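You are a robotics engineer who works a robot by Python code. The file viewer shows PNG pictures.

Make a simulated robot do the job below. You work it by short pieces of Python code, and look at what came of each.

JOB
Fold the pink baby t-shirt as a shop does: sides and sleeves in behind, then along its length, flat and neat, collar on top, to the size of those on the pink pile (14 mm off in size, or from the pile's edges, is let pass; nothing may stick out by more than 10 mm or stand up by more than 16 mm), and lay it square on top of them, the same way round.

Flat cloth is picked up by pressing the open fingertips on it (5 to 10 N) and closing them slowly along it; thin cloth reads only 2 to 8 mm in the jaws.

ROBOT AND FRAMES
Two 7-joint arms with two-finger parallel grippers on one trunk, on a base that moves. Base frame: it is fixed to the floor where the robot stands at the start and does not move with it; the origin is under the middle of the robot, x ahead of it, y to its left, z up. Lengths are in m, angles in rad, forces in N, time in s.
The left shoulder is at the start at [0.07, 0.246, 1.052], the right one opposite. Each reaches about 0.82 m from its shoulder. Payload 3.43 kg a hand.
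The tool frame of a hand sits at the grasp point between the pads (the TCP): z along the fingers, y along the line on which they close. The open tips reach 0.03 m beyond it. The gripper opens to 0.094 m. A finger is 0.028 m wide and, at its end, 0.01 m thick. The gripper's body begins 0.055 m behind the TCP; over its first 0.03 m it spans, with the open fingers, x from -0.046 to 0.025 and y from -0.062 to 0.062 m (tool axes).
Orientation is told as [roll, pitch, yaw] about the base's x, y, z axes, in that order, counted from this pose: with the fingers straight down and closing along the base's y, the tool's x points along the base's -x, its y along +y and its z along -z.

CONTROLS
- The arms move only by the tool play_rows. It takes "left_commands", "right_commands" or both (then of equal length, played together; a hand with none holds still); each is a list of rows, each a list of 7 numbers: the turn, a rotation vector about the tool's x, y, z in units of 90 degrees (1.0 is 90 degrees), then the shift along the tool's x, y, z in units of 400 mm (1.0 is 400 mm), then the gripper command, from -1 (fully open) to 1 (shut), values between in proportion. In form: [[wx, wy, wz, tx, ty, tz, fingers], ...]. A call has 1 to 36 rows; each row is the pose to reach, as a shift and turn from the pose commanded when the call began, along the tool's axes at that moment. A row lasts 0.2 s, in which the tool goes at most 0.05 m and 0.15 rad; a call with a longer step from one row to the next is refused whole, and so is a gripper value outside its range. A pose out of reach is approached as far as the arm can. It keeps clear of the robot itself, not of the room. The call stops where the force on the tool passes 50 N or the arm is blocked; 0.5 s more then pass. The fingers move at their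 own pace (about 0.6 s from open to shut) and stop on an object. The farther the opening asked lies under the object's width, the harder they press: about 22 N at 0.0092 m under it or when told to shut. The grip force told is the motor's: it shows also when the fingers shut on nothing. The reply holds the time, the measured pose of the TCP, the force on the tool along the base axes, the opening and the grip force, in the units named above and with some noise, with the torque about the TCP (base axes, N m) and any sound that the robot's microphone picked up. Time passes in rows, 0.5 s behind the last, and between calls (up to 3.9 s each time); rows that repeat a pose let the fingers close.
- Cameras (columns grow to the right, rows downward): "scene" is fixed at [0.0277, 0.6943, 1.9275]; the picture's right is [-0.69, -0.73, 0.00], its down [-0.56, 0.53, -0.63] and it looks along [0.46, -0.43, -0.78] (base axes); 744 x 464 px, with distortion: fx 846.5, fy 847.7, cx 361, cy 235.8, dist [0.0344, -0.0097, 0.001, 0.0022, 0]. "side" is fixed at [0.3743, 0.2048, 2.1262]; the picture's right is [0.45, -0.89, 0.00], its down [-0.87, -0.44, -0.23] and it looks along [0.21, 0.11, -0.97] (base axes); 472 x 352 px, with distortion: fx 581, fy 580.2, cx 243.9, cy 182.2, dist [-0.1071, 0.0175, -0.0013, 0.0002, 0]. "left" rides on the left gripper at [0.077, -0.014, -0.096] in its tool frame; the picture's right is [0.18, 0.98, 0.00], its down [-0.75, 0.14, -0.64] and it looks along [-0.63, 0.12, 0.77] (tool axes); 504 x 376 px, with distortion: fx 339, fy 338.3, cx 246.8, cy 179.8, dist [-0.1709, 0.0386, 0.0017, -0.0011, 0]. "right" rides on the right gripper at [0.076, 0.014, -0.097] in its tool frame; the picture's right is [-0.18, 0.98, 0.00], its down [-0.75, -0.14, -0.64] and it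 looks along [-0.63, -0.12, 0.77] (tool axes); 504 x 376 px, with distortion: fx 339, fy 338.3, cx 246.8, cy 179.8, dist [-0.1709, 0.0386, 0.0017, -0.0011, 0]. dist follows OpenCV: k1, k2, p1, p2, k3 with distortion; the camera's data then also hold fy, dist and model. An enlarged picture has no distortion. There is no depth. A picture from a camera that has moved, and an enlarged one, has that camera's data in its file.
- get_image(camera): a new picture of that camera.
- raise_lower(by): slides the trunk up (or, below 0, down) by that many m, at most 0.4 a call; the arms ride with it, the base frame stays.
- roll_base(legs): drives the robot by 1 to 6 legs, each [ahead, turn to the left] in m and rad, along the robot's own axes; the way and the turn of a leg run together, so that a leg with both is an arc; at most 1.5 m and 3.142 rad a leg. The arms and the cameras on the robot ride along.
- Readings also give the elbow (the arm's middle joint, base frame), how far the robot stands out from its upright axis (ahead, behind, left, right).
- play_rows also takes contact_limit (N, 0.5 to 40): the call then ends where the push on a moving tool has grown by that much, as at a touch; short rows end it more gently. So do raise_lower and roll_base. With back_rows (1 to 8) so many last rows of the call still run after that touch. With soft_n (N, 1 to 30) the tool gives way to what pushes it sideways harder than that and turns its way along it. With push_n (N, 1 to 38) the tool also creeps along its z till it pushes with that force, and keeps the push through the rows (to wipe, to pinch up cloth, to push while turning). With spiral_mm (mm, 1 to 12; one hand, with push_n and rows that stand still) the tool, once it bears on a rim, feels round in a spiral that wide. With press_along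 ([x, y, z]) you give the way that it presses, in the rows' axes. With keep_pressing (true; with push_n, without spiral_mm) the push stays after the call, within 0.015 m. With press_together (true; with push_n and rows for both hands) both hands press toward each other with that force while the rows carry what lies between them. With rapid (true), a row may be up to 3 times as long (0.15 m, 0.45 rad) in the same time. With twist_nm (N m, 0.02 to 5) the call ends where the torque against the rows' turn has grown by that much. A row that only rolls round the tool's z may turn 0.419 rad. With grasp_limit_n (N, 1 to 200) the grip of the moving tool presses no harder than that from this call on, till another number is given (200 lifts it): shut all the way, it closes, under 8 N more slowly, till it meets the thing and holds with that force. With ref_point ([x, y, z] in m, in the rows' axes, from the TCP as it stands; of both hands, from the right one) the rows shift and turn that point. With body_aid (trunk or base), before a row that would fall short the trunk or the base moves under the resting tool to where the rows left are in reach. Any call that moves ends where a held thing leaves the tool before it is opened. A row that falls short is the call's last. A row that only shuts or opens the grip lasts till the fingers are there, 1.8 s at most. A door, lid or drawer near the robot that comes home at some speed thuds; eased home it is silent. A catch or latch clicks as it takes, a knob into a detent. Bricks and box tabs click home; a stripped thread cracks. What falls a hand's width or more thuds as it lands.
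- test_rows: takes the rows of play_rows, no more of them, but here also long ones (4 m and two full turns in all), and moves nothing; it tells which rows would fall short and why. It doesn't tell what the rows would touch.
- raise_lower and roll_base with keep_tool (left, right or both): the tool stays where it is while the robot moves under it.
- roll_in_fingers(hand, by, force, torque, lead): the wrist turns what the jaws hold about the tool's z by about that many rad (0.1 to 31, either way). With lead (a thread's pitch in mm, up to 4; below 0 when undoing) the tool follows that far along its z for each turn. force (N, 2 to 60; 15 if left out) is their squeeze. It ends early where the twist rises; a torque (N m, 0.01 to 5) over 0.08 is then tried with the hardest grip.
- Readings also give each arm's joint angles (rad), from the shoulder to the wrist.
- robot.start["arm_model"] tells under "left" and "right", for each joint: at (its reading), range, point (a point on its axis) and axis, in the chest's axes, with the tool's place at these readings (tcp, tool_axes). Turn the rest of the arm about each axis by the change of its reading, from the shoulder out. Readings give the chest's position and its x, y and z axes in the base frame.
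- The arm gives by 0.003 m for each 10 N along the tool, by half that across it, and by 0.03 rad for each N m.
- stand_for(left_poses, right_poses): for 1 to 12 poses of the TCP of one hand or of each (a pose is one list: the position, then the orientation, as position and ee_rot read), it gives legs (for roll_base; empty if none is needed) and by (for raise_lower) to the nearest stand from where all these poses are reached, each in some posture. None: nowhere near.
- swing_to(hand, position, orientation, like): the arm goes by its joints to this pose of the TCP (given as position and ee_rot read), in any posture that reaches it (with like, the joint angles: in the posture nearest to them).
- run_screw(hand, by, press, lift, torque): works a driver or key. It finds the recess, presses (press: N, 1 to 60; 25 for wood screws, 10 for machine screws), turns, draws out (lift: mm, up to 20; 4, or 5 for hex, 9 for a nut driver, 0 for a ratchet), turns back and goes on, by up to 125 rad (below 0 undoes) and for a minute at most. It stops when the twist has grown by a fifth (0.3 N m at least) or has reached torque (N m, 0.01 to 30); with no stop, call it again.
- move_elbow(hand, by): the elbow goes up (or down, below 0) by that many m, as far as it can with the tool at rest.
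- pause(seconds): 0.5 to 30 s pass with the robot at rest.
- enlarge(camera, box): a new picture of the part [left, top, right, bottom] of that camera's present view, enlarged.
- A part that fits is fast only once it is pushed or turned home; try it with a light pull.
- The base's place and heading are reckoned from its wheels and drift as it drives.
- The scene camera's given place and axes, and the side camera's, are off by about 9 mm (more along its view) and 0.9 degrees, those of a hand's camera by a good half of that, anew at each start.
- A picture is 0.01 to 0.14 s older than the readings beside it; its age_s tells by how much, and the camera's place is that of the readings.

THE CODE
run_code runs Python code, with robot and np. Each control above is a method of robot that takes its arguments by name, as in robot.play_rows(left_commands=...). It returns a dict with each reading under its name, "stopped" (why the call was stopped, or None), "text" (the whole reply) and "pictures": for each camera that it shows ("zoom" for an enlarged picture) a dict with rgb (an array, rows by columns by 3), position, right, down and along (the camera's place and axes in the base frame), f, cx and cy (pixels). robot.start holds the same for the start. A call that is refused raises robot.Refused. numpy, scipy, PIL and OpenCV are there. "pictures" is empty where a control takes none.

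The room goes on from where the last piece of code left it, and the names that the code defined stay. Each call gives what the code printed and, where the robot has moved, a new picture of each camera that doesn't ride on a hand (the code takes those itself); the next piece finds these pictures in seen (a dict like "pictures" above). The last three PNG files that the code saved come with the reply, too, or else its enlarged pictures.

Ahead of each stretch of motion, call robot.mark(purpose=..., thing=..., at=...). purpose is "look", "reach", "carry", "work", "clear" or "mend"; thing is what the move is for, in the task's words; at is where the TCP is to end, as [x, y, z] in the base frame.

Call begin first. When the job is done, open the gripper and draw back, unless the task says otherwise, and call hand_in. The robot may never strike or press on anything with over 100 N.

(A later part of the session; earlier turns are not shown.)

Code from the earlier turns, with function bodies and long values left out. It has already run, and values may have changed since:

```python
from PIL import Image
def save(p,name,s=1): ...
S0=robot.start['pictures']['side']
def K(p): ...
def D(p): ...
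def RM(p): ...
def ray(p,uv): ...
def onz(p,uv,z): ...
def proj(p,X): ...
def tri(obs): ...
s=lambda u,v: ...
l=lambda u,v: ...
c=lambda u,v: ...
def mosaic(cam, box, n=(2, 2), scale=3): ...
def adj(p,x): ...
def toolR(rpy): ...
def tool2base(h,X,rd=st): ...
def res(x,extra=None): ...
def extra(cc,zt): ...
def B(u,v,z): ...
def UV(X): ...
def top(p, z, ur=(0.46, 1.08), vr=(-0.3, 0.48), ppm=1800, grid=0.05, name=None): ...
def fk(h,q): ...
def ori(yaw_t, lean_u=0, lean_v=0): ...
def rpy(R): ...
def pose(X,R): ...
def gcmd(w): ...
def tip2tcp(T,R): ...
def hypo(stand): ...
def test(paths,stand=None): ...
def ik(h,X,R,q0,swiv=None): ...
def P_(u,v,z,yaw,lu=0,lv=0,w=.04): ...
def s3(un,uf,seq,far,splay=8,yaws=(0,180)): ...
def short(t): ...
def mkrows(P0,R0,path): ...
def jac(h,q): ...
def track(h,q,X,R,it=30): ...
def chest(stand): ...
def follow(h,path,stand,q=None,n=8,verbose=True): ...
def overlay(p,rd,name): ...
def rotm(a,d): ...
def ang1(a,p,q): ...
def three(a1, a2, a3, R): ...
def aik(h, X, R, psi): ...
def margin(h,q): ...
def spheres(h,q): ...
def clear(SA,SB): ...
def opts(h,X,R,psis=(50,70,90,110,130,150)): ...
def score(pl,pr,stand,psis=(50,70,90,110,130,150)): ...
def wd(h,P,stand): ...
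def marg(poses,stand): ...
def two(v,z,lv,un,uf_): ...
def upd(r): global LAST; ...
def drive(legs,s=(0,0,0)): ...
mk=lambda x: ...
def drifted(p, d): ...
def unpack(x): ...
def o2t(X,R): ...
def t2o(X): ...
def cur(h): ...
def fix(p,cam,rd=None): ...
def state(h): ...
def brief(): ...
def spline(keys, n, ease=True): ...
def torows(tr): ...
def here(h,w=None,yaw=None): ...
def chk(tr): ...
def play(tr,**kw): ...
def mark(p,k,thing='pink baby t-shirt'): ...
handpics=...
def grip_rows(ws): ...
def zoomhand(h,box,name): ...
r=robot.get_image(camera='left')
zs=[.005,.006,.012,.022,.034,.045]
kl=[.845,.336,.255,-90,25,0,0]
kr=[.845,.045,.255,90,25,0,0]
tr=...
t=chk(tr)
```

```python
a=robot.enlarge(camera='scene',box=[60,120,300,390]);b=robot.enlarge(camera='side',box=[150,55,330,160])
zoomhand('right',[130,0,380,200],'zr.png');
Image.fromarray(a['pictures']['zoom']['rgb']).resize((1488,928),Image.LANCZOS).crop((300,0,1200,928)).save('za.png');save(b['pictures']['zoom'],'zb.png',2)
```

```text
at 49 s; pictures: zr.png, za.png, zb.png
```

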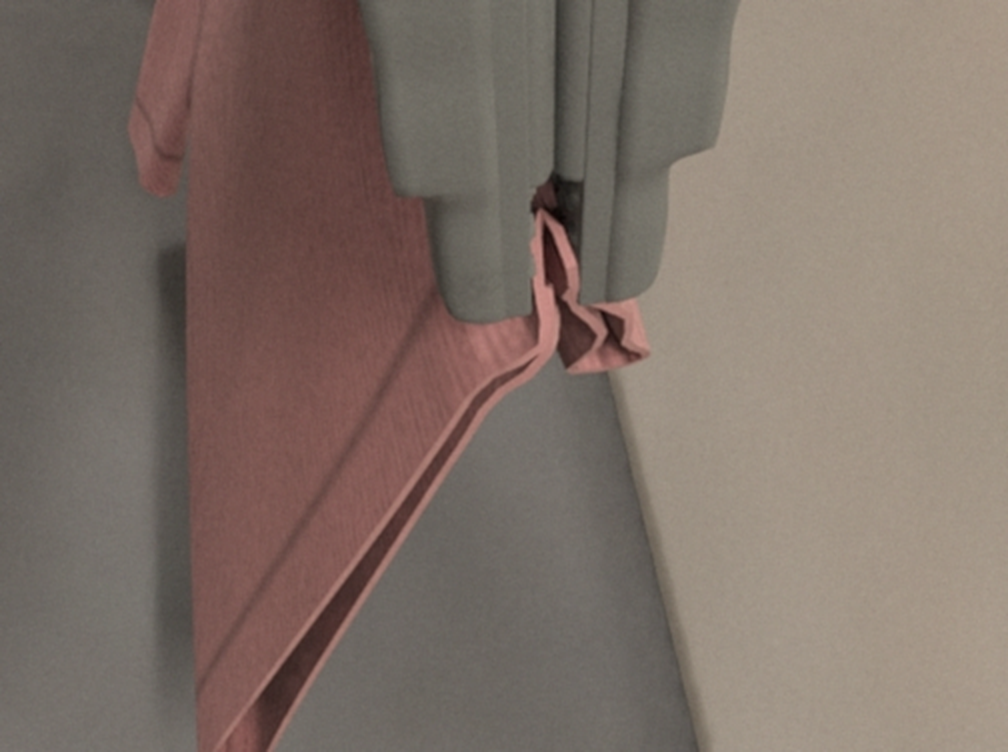

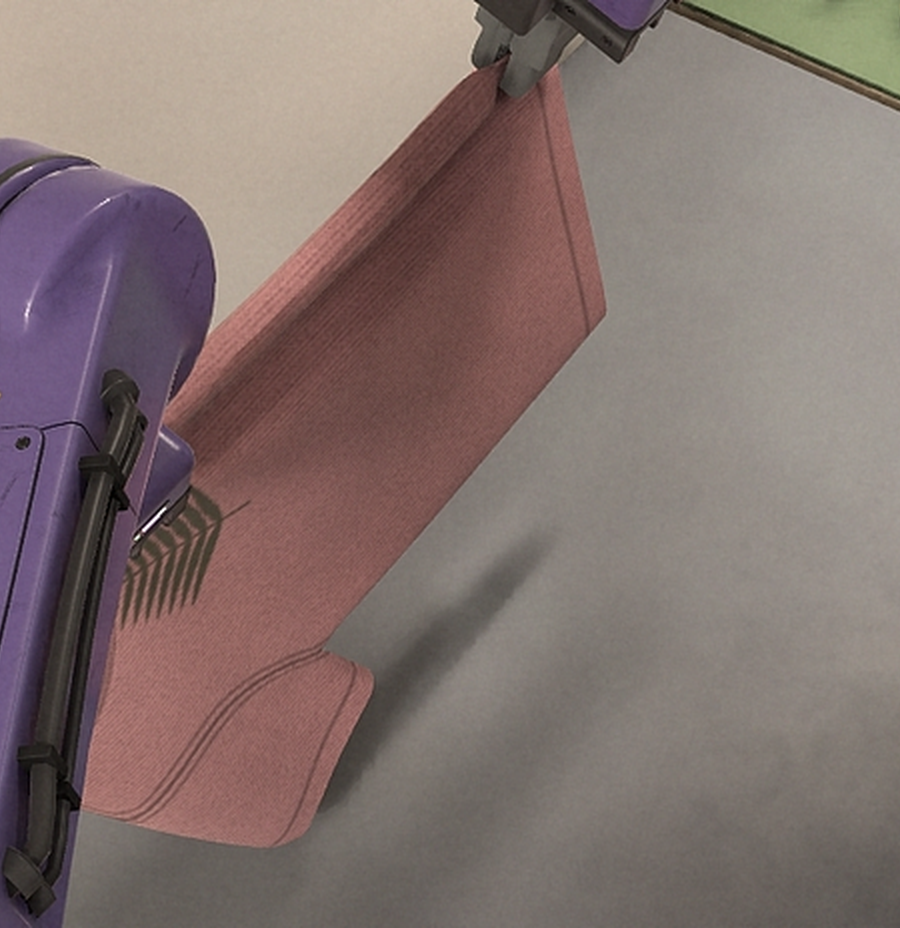

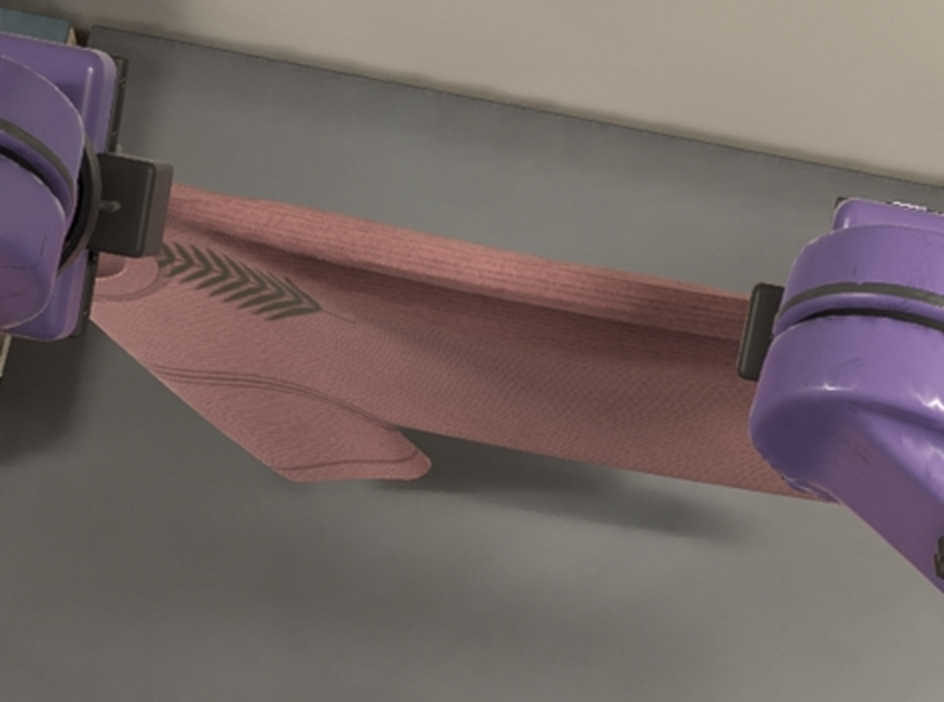

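```python
def both(ks,vl=.336,vr=.045): return {'left':[[u,vl,z,-90,lu,0,w] for u,z,lu,w in ks],'right':[[u,vr,z,90,lu,0,w] for u,z,lu,w in ks]}
def with_here(d,w=None): return {h:[here(h,w,k[0][3])]+k for h,k in d.items()}
full=both([(.84,.278,27,0),(.80,.245,30,0),(.75,.20,33,0),(.68,.13,38,0),(.61,.06,43,0),(.575,.025,47,0),(.553,.012,50,0),(.52,.03,50,0)])
print(short(robot.test_rows(**torows(full))['text']))
tr=spline(with_here({h:k[:4] for h,k in full.items()},0),20)
t=chk(tr);print(t)
if t.startswith('OK'):
    mark('work',[.553,.336,.012,-90,50,0,0]);play(tr);hp=handpics()
    b=robot.enlarge(camera='side',box=[140,55,340,260]);save(b['pictures']['zoom'],'zb.png',2)
```

```text
OK
OK | left_ step 0.017 m 0.015 rad | right step 0.017 m 0.015 rad
t 53.4 stopped None base [0.1853, 0.2472, 0.229] chest z 1.2112
left tip [0.6807 0.3361 0.1305] yaw,lu,lv [-90.   38.    0.1] w 0.0038 gf 21.1 F [-1.5, -0.1, -1.6] q [ 1.61  0.91  1.04  2.4  -2.17 -1.55  0.68]
right tip [0.6802 0.045  0.1302] yaw,lu,lv [90.2 37.9  0.2] w 0.0042 gf 22.1 F [0.7, 1.8, -0.1] q [ 1.54  0.9   1.12  2.37 -2.18 -1.53  0.6 ]
at 53 s; pictures: scene, side, hands.png, zb.png
```

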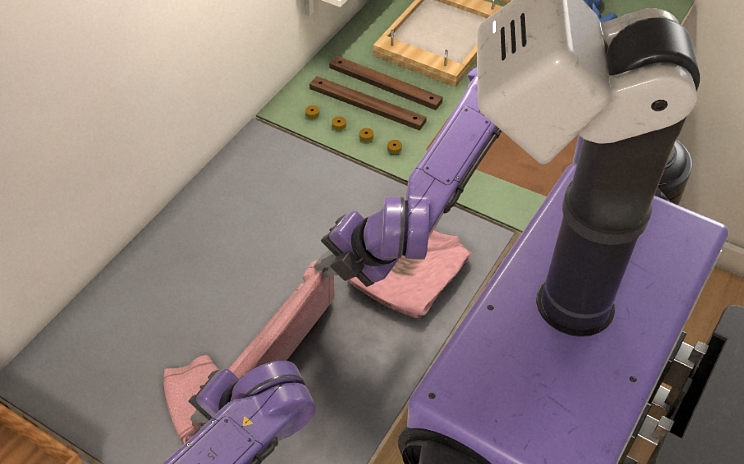

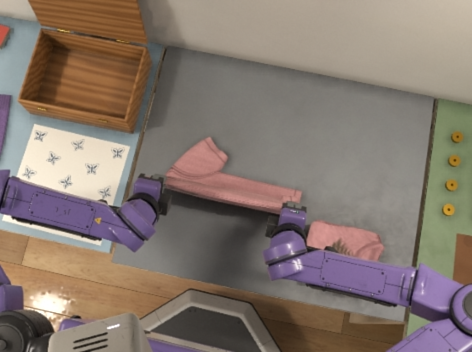

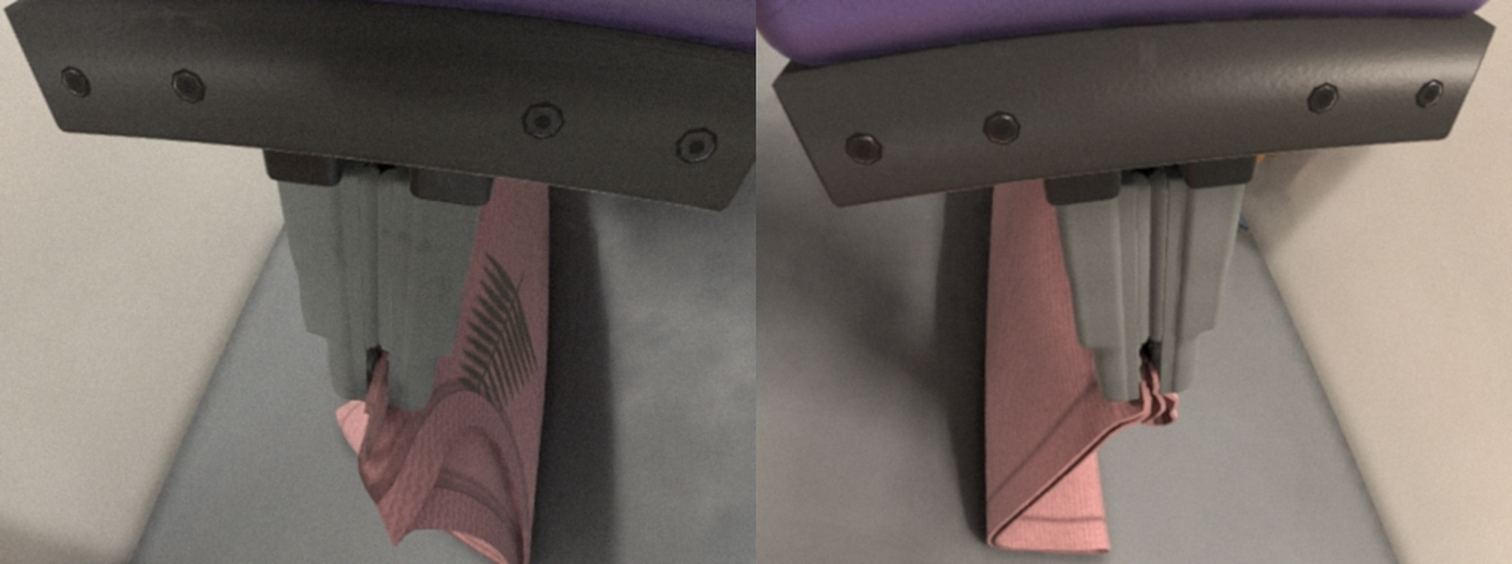

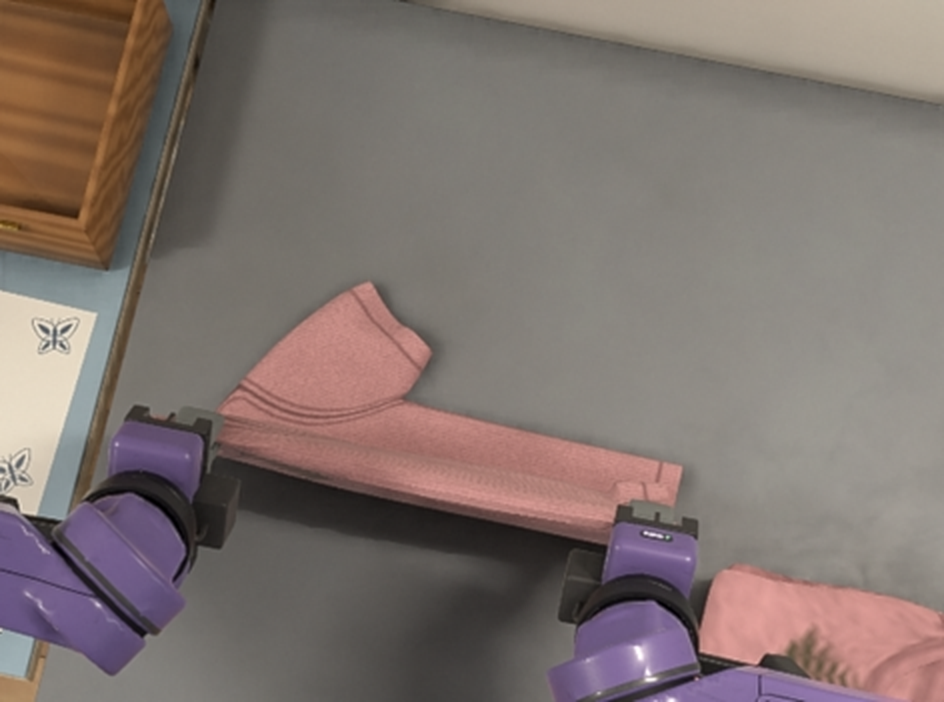

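```python
def sidetop(z=.783,ur=(.48,.90),vr=(-.06,.44),ppm=2400,grid=.02,name='t.png',box=None):
    X=B(np.array([ur[0],ur[0],ur[1],ur[1]]),np.array([vr[0],vr[1],vr[0],vr[1]]),np.full(4,z));uv=proj(fix(S0,'side'),X)
    box=[int(max(0,uv[:,0].min()-3)),int(max(0,uv[:,1].min()-3)),int(min(472,uv[:,0].max()+3)),int(min(352,uv[:,1].max()+3))]
    p=fix(mosaic('side',box,(2,2),5),'side');top(p,z,ur,vr,ppm,grid,name);return p
sp=sidetop()
```

```text
at 53 s; pictures: t.png
```

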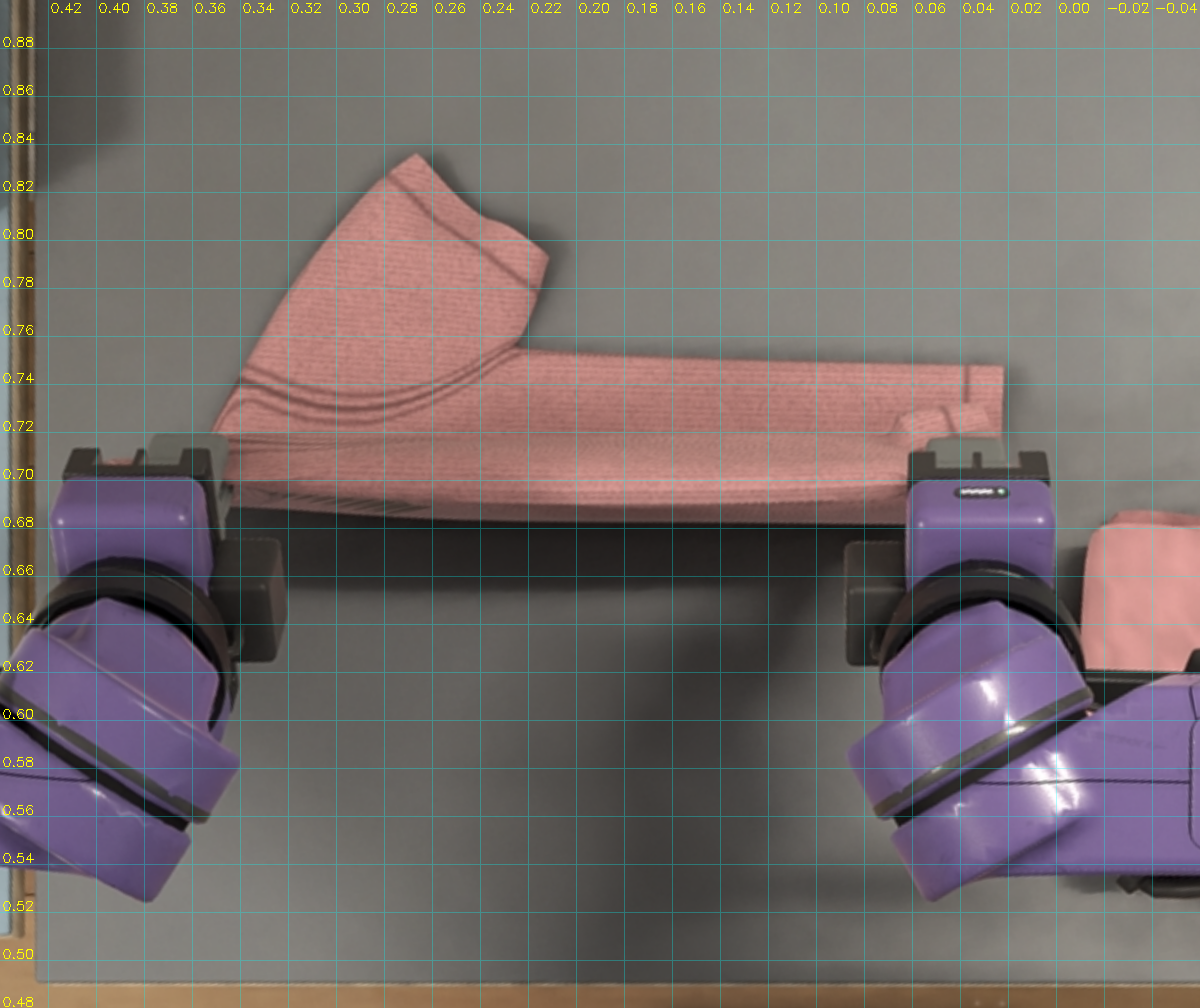

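```python
full=both([(.655,.121,40,0),(.62,.088,43,0),(.578,.043,48,0),(.549,.013,52,0)])
tr=spline(with_here(full,0),14)
t=chk(tr);print(t)
if t.startswith('OK'):
    play(tr);hp=handpics();sp=sidetop()
```

```text
OK | left_ step 0.018 m 0.024 rad | right step 0.018 m 0.024 rad
t 56.7 stopped None base [0.1853, 0.2472, 0.229] chest z 1.2121
left tip [0.5495 0.3357 0.0129] yaw,lu,lv [-90.  52.   0.] w 0.0038 gf 21.2 F [-1.8, 0.2, -2.3] q [ 1.12  0.63  0.69  2.31 -2.71 -2.14  1.42]
right tip [0.5496 0.0448 0.0126] yaw,lu,lv [89.7 51.9 -0.4] w 0.0042 gf 21.8 F [1.6, 1.6, 0.9] q [ 1.13  0.64  0.7   2.3  -2.77 -2.06  1.33]
at 57 s; pictures: scene, side, hands.png, t.png
```

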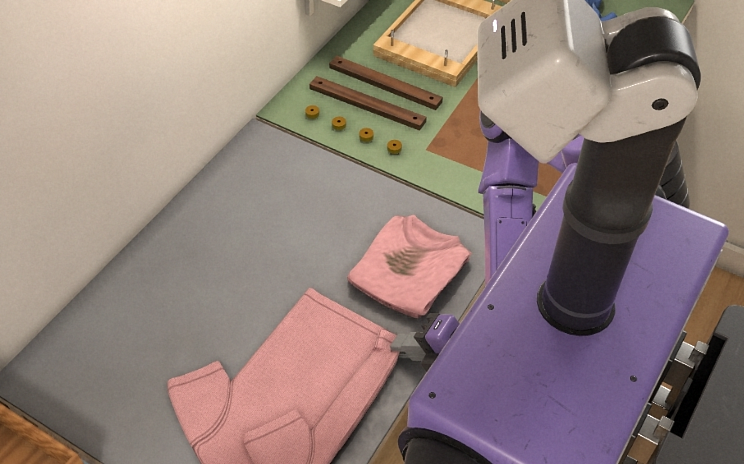

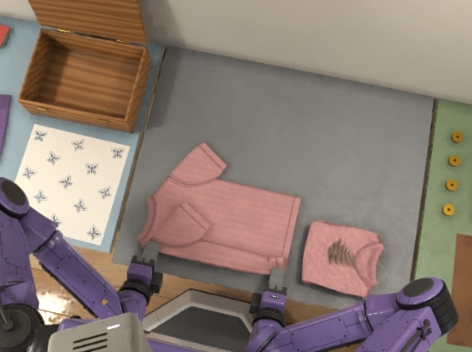

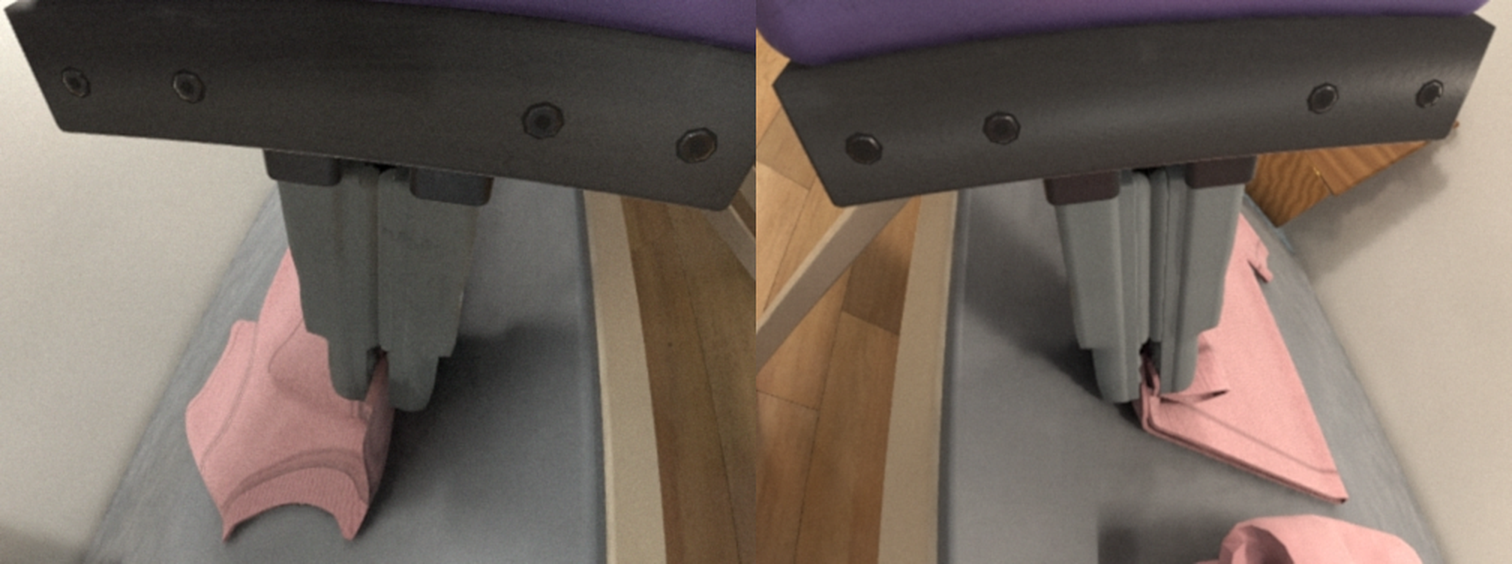

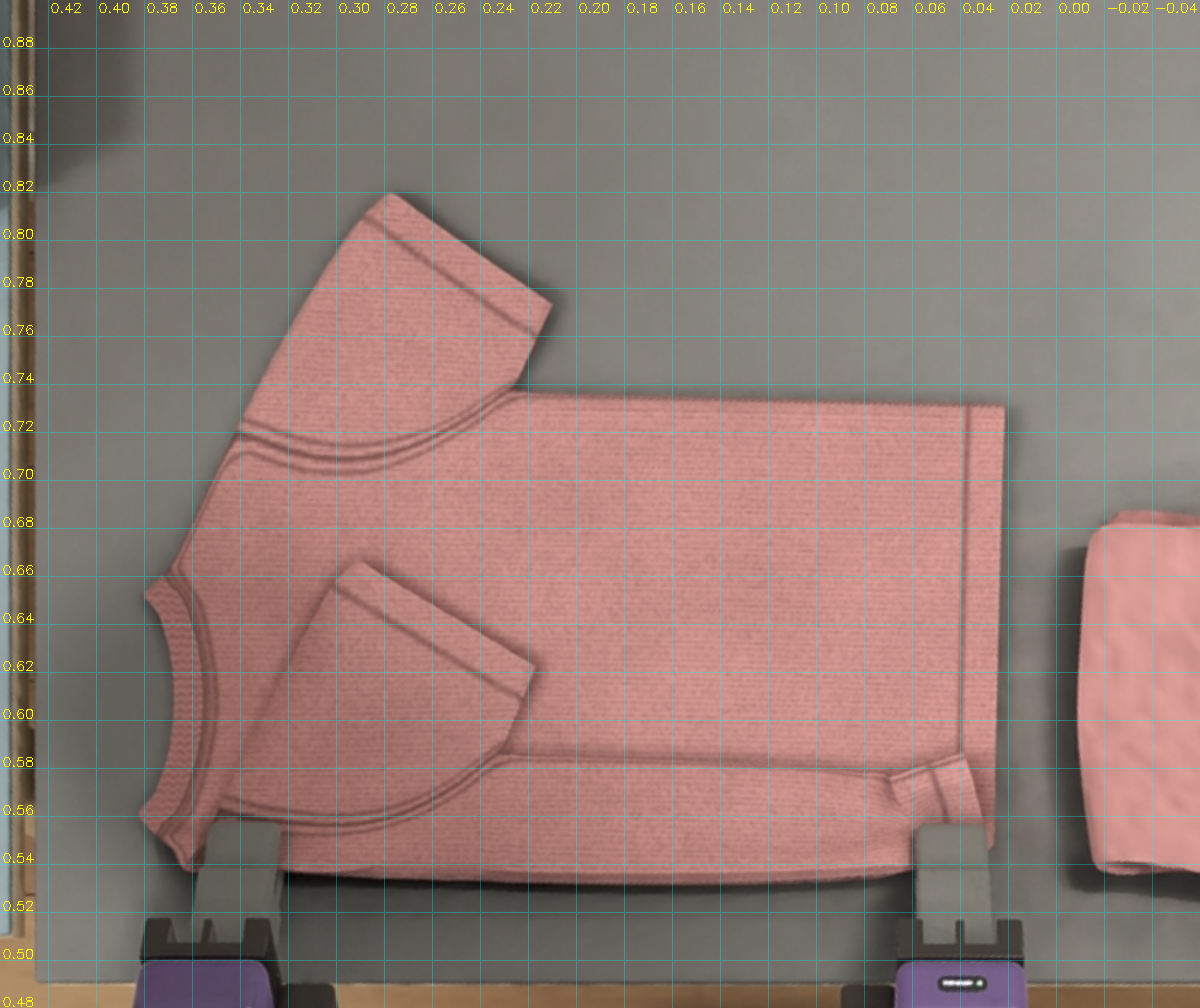

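```python
rel=both([(.549,.015,52,.012),(.547,.018,52,.020),(.544,.019,52,.020),(.534,.020,51,.020),(.522,.023,49,.020),(.514,.032,46,.020),(.516,.052,41,.022),(.53,.08,35,.024),(.555,.105,29,.026),(.585,.12,23,.028),(.605,.125,19,.03)])
t=chk(rel);print(t)
if t.startswith('OK'):
    mark('clear',rel['left'][-1]);play(rel);hp=handpics();sp=sidetop()
```

```text
left: row 7, 8, 9, 10, 11 (row 7: joint 4 at its end ; short by 0.006 m and 0.017 rad | right: row 7, 8, 9, 10, 11 (row 7: joint 4 at its end ; short by 0.005 m and 0.017 rad | left_ step 0.038 m 0.105 rad | right step 0.038 m 0.105 rad
at 57 s; pictures: scene, side
```

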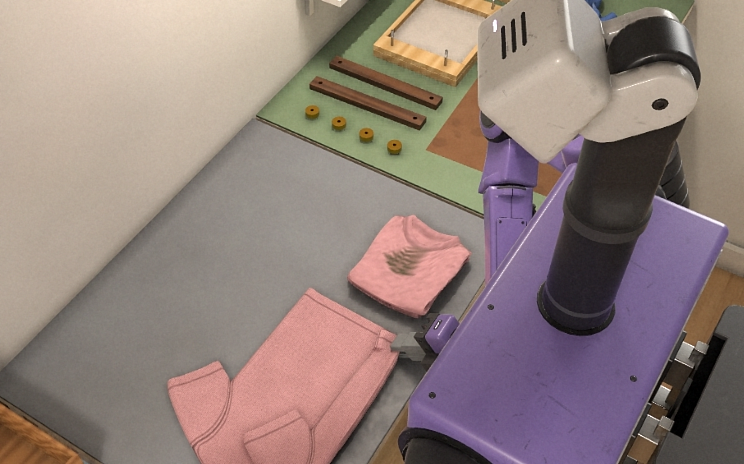

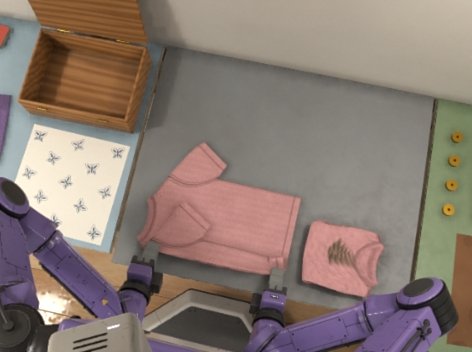

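```python
zoomhand('right',[140,70,300,190],'zr.png');zoomhand('left',[190,30,400,190],'zl.png');
a=robot.enlarge(camera='scene',box=[350,310,440,380]);save(a['pictures']['zoom'],'za.png')
```

```text
at 57 s; pictures: zr.png, zl.png, za.png
```

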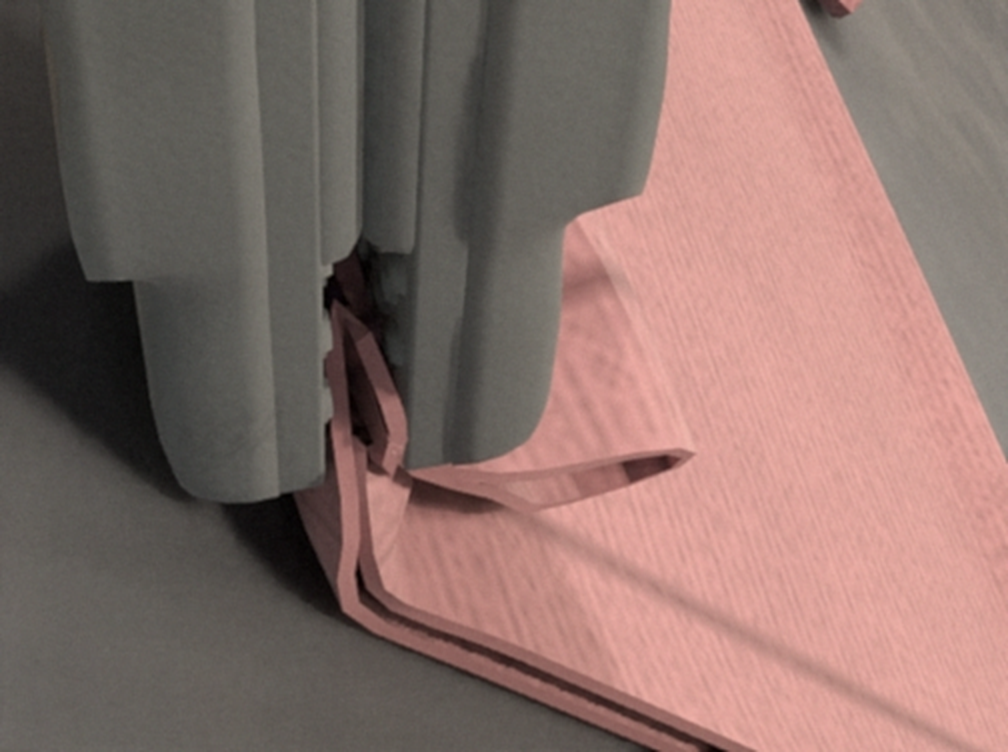

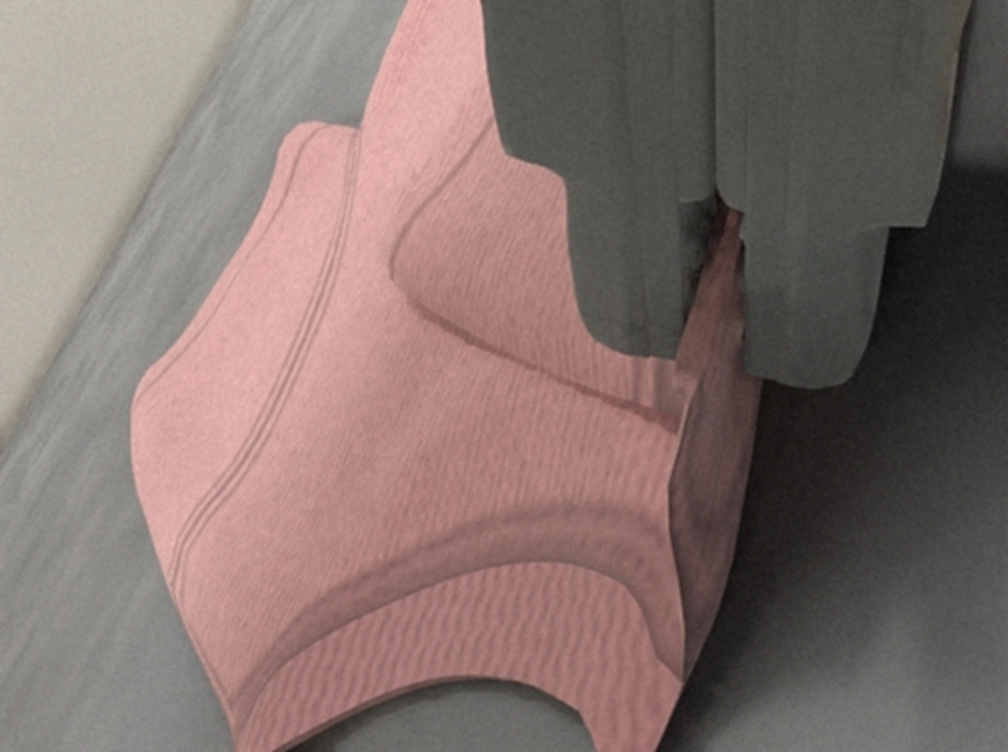

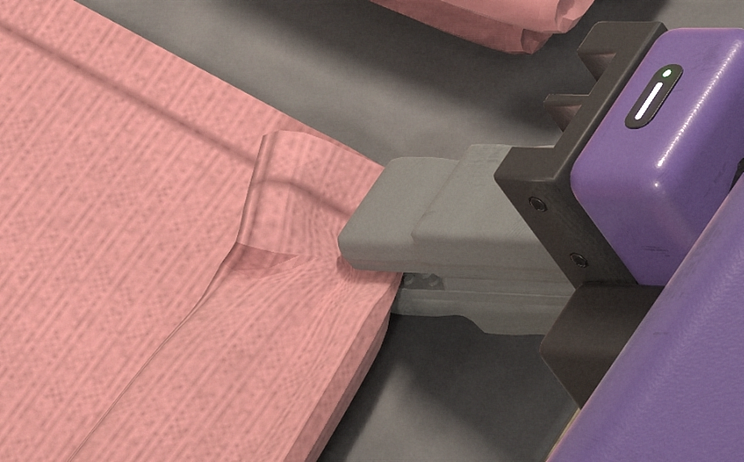

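```python
rel=both([(.549,.015,52,.012),(.547,.018,52,.020),(.544,.019,52,.020),(.534,.020,51,.020),(.523,.022,50,.020),(.516,.028,50,.020),(.52,.042,50,.02),(.54,.052,47,.022),(.575,.058,41,.024),(.615,.064,34,.026),(.655,.07,27,.028),(.69,.075,20,.03),(.715,.078,14,.03),(.725,.08,11,.03)])
for i,(dl,dr) in enumerate(zip([0,0,0,0,0,0,0,.003,.01,.02,.03,.04,.046,.05],[0]*14)): rel['left'][i][1]-=dl; rel['left'][i][0]+=dl*.5
t=chk(rel);print(t)
if t.startswith('OK'):
    mark('clear',rel['left'][-1]);play(rel);hp=handpics();sp=sidetop()
```

```text
OK | left_ step 0.050 m 0.122 rad | right step 0.044 m 0.122 rad
t 60.5 stopped None base [0.1853, 0.2472, 0.229] chest z 1.212
left tip [0.7491 0.286  0.0801] yaw,lu,lv [-89.9  11.   -0.1] w 0.0308 gf 0.1 F [-1.0, 0.1, -0.5] q [ 1.76  0.49  0.95  1.77 -1.4  -1.14  0.09]
right tip [0.7243 0.0455 0.0808] yaw,lu,lv [90.3 11.3  0.1] w 0.03 gf 0.0 F [0.3, 0.1, 0.5] q [ 1.91  0.52  0.77  1.89 -1.43 -0.98  0.02]
at 61 s; pictures: scene, side, hands.png, t.png
```

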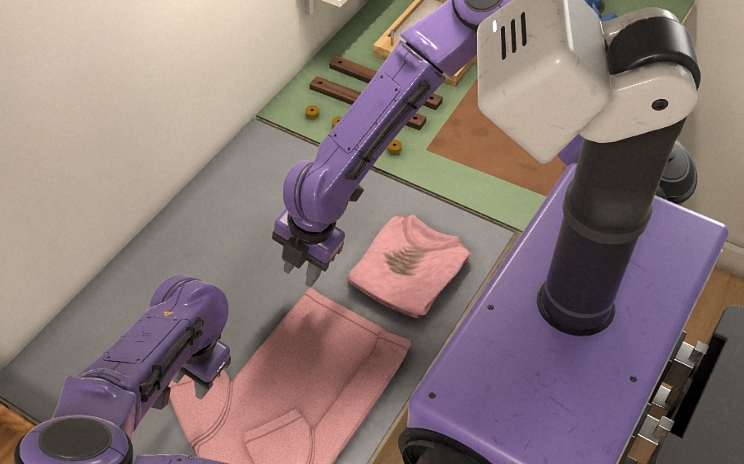

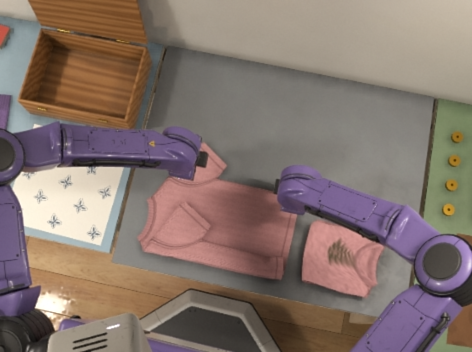

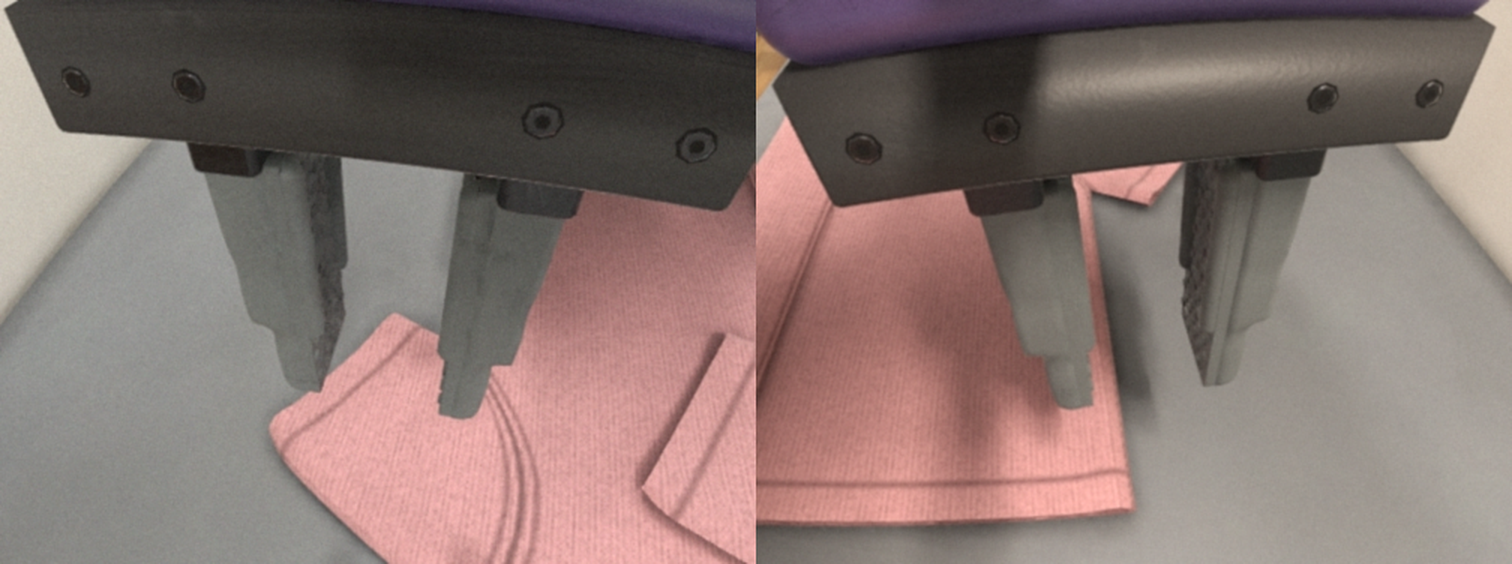

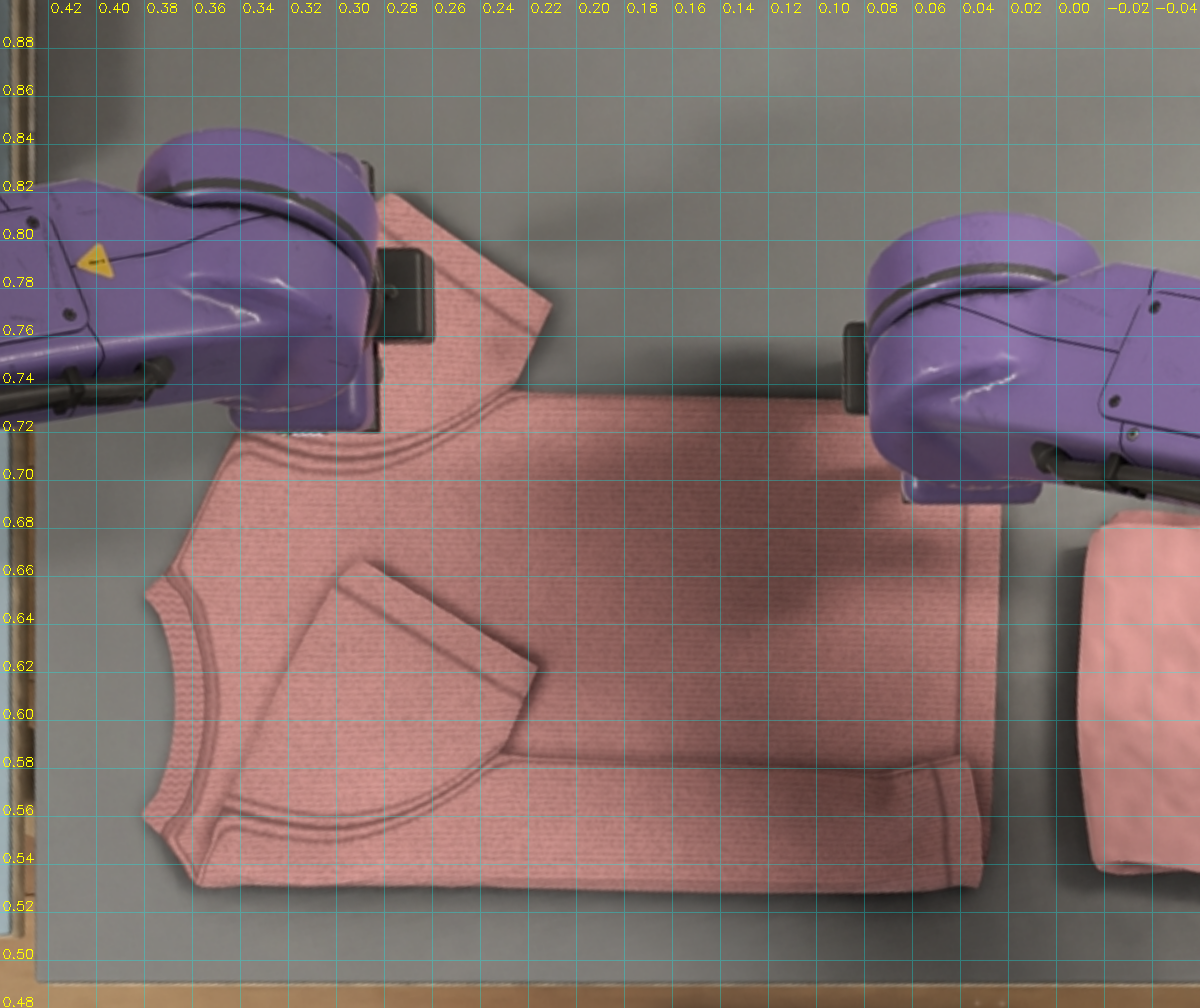

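```python
ZT=0.780
kl=[.791,.270,.009,-90,0,0,.030];kr=[.713,.038,.009,90,0,0,.030]
tr=spline(with_here({'left':[[.785,.272,.04,-90,2,0,.03],kl],'right':[[.714,.039,.04,90,2,0,.03],kr]}),7)
t=chk(tr);print(t)
def handtop(h,z,ur,vr,ppm=4000,grid=.01):
    p=fix(robot.get_image(camera=h)['pictures'][h],h);return top(p,z,ur,vr,ppm,grid)
if t.startswith('OK'):
    mark('reach',kl);play(tr);hp=handpics()
    Image.fromarray(np.hstack([handtop('left',.783,(.68,.85),(.19,.34)),handtop('right',.783,(.60,.77),(-.01,.12))])).save('t.png')
```

```text
OK | left_ step 0.016 m 0.044 rad | right step 0.013 m 0.046 rad
t 62.5 stopped None base [0.1853, 0.2472, 0.229] chest z 1.2122
left tip [0.7916 0.2705 0.0093] yaw,lu,lv [-89.9   0.3   0. ] w 0.0308 gf 0.0 F [-0.7, -0.1, 0.3] q [ 1.51  0.29  1.04  1.24 -1.11 -1.2  -0.28]
right tip [0.7128 0.038  0.0094] yaw,lu,lv [89.9 -0.  -0. ] w 0.03 gf 0.0 F [0.6, 0.1, 0.3] q [ 1.72  0.46  0.78  1.66 -1.21 -0.98 -0.23]
Traceback (most recent call last):
  File "code41", line 10, in <module>
    Image.fromarray(np.hstack([handtop('left',.783,(.68,.85),(.19,.34)),handtop('right',.783,(.60,.77),(-.01,.12))])).save('t.png')
                    ~~~~~~~~~^^^^^^^^^^^^^^^^^^^^^^^^^^^^^^^^^^^^^^^^^^^^^^^^^^^^^^^^^^^^^^^^^^^^^^^^^^^^^^^^^^^^^^^
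ValueError: all the input array dimensions except for the concatenation axis must match exactly, but along dimension 0, the array at index 0 has size 679 and the array at index 1 has size 680
at 63 s; pictures: scene, side, hands.png
```

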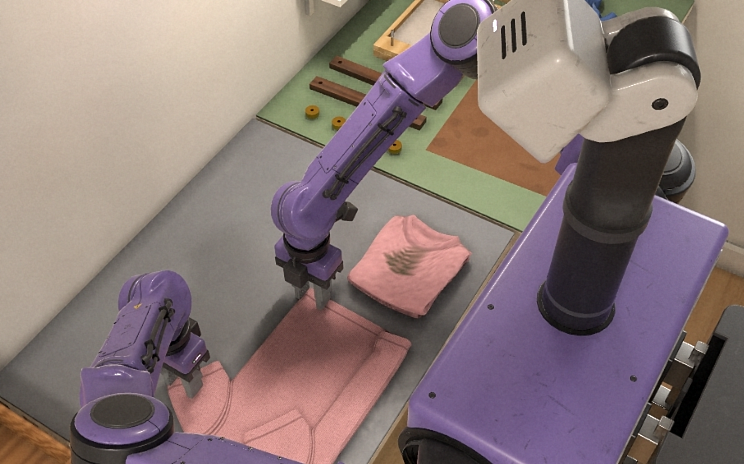

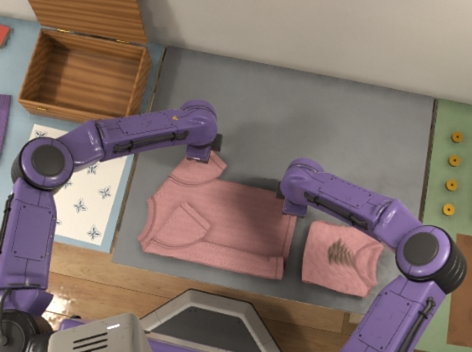

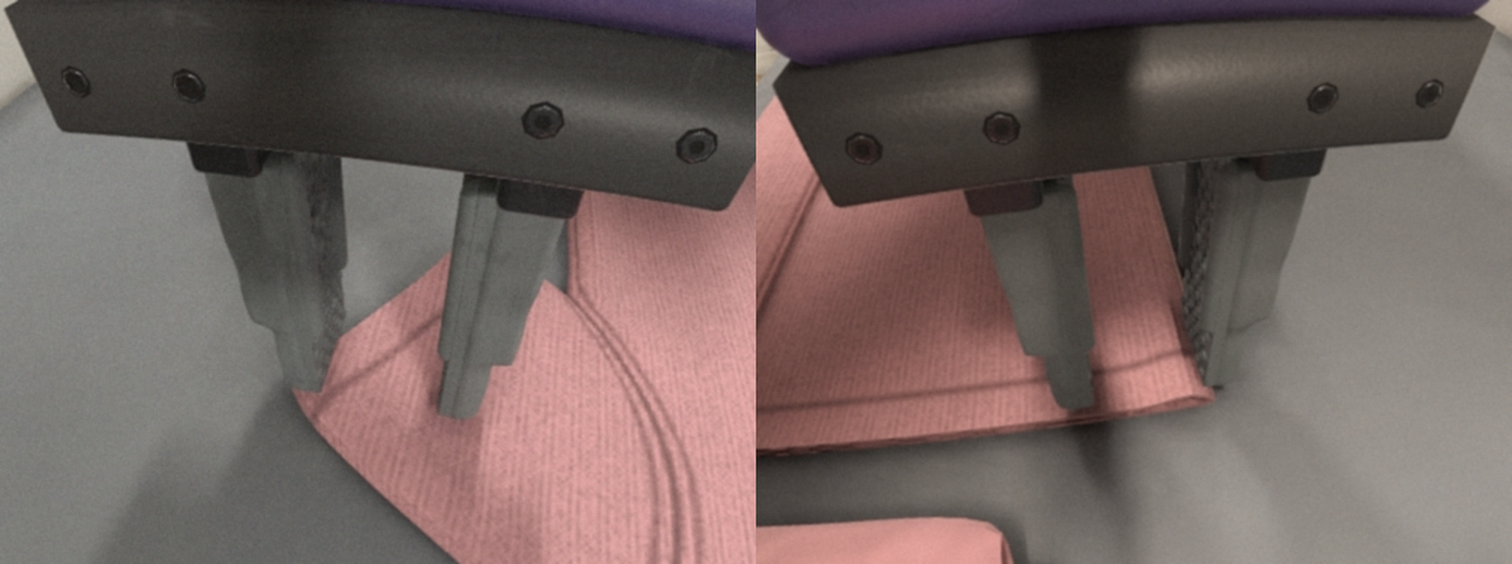

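```python
def hcat(ims,name):
    H=min(i.shape[0] for i in ims);Image.fromarray(np.hstack([i[:H] for i in ims])).save(name)
hcat([handtop('left',.783,(.68,.85),(.19,.34)),handtop('right',.783,(.60,.77),(-.01,.12))],'t.png')
```

```text
at 63 s; pictures: t.png
```

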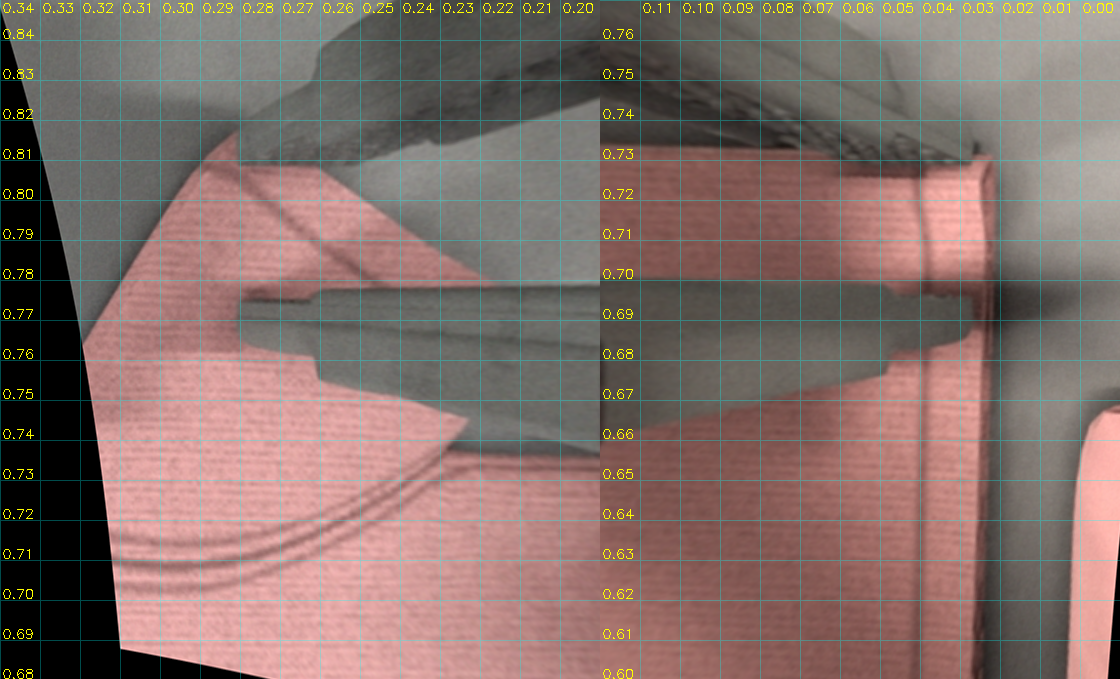

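```python
sl,sr=state('left'),state('right')
ws=[.030]*6+[.026,.022,.018,.014,.010,.006,0,0,0,0]
sh=[(.030-max(w,.004))/2 for w in ws]
tr={'left':[[sl[0]-.0006-d,sl[1],sl[2],-90,0,0,w] for w,d in zip(ws,sh)],'right':[[sr[0]-.001-d,sr[1]+.001,sr[2],90,0,0,w] for w,d in zip(ws,sh)]}
mark('reach',[.778,.27,.002,-90,0,0,0]);play(tr,push_n=7)
zoomhand('right',[130,80,330,200],'zr.png');zoomhand('left',[150,50,350,190],'zl.png');
```

```text
t 65.9 stopped None base [0.1853, 0.2472, 0.229] chest z 1.2123
left tip [0.7789 0.2701 0.0026] yaw,lu,lv [-90.1   0.1  -0.2] w 0.0027 gf 20.7 F [1.4, 0.7, 6.8] q [ 1.51  0.3   1.01  1.28 -1.13 -1.17 -0.26]
right tip [0.7    0.0389 0.0027] yaw,lu,lv [89.8  0.5 -0.2] w 0.0057 gf 2.4 F [1.4, 1.3, 6.6] q [ 1.73  0.45  0.74  1.7  -1.26 -0.94 -0.18]
at 66 s; pictures: scene, side, zr.png, zl.png
```

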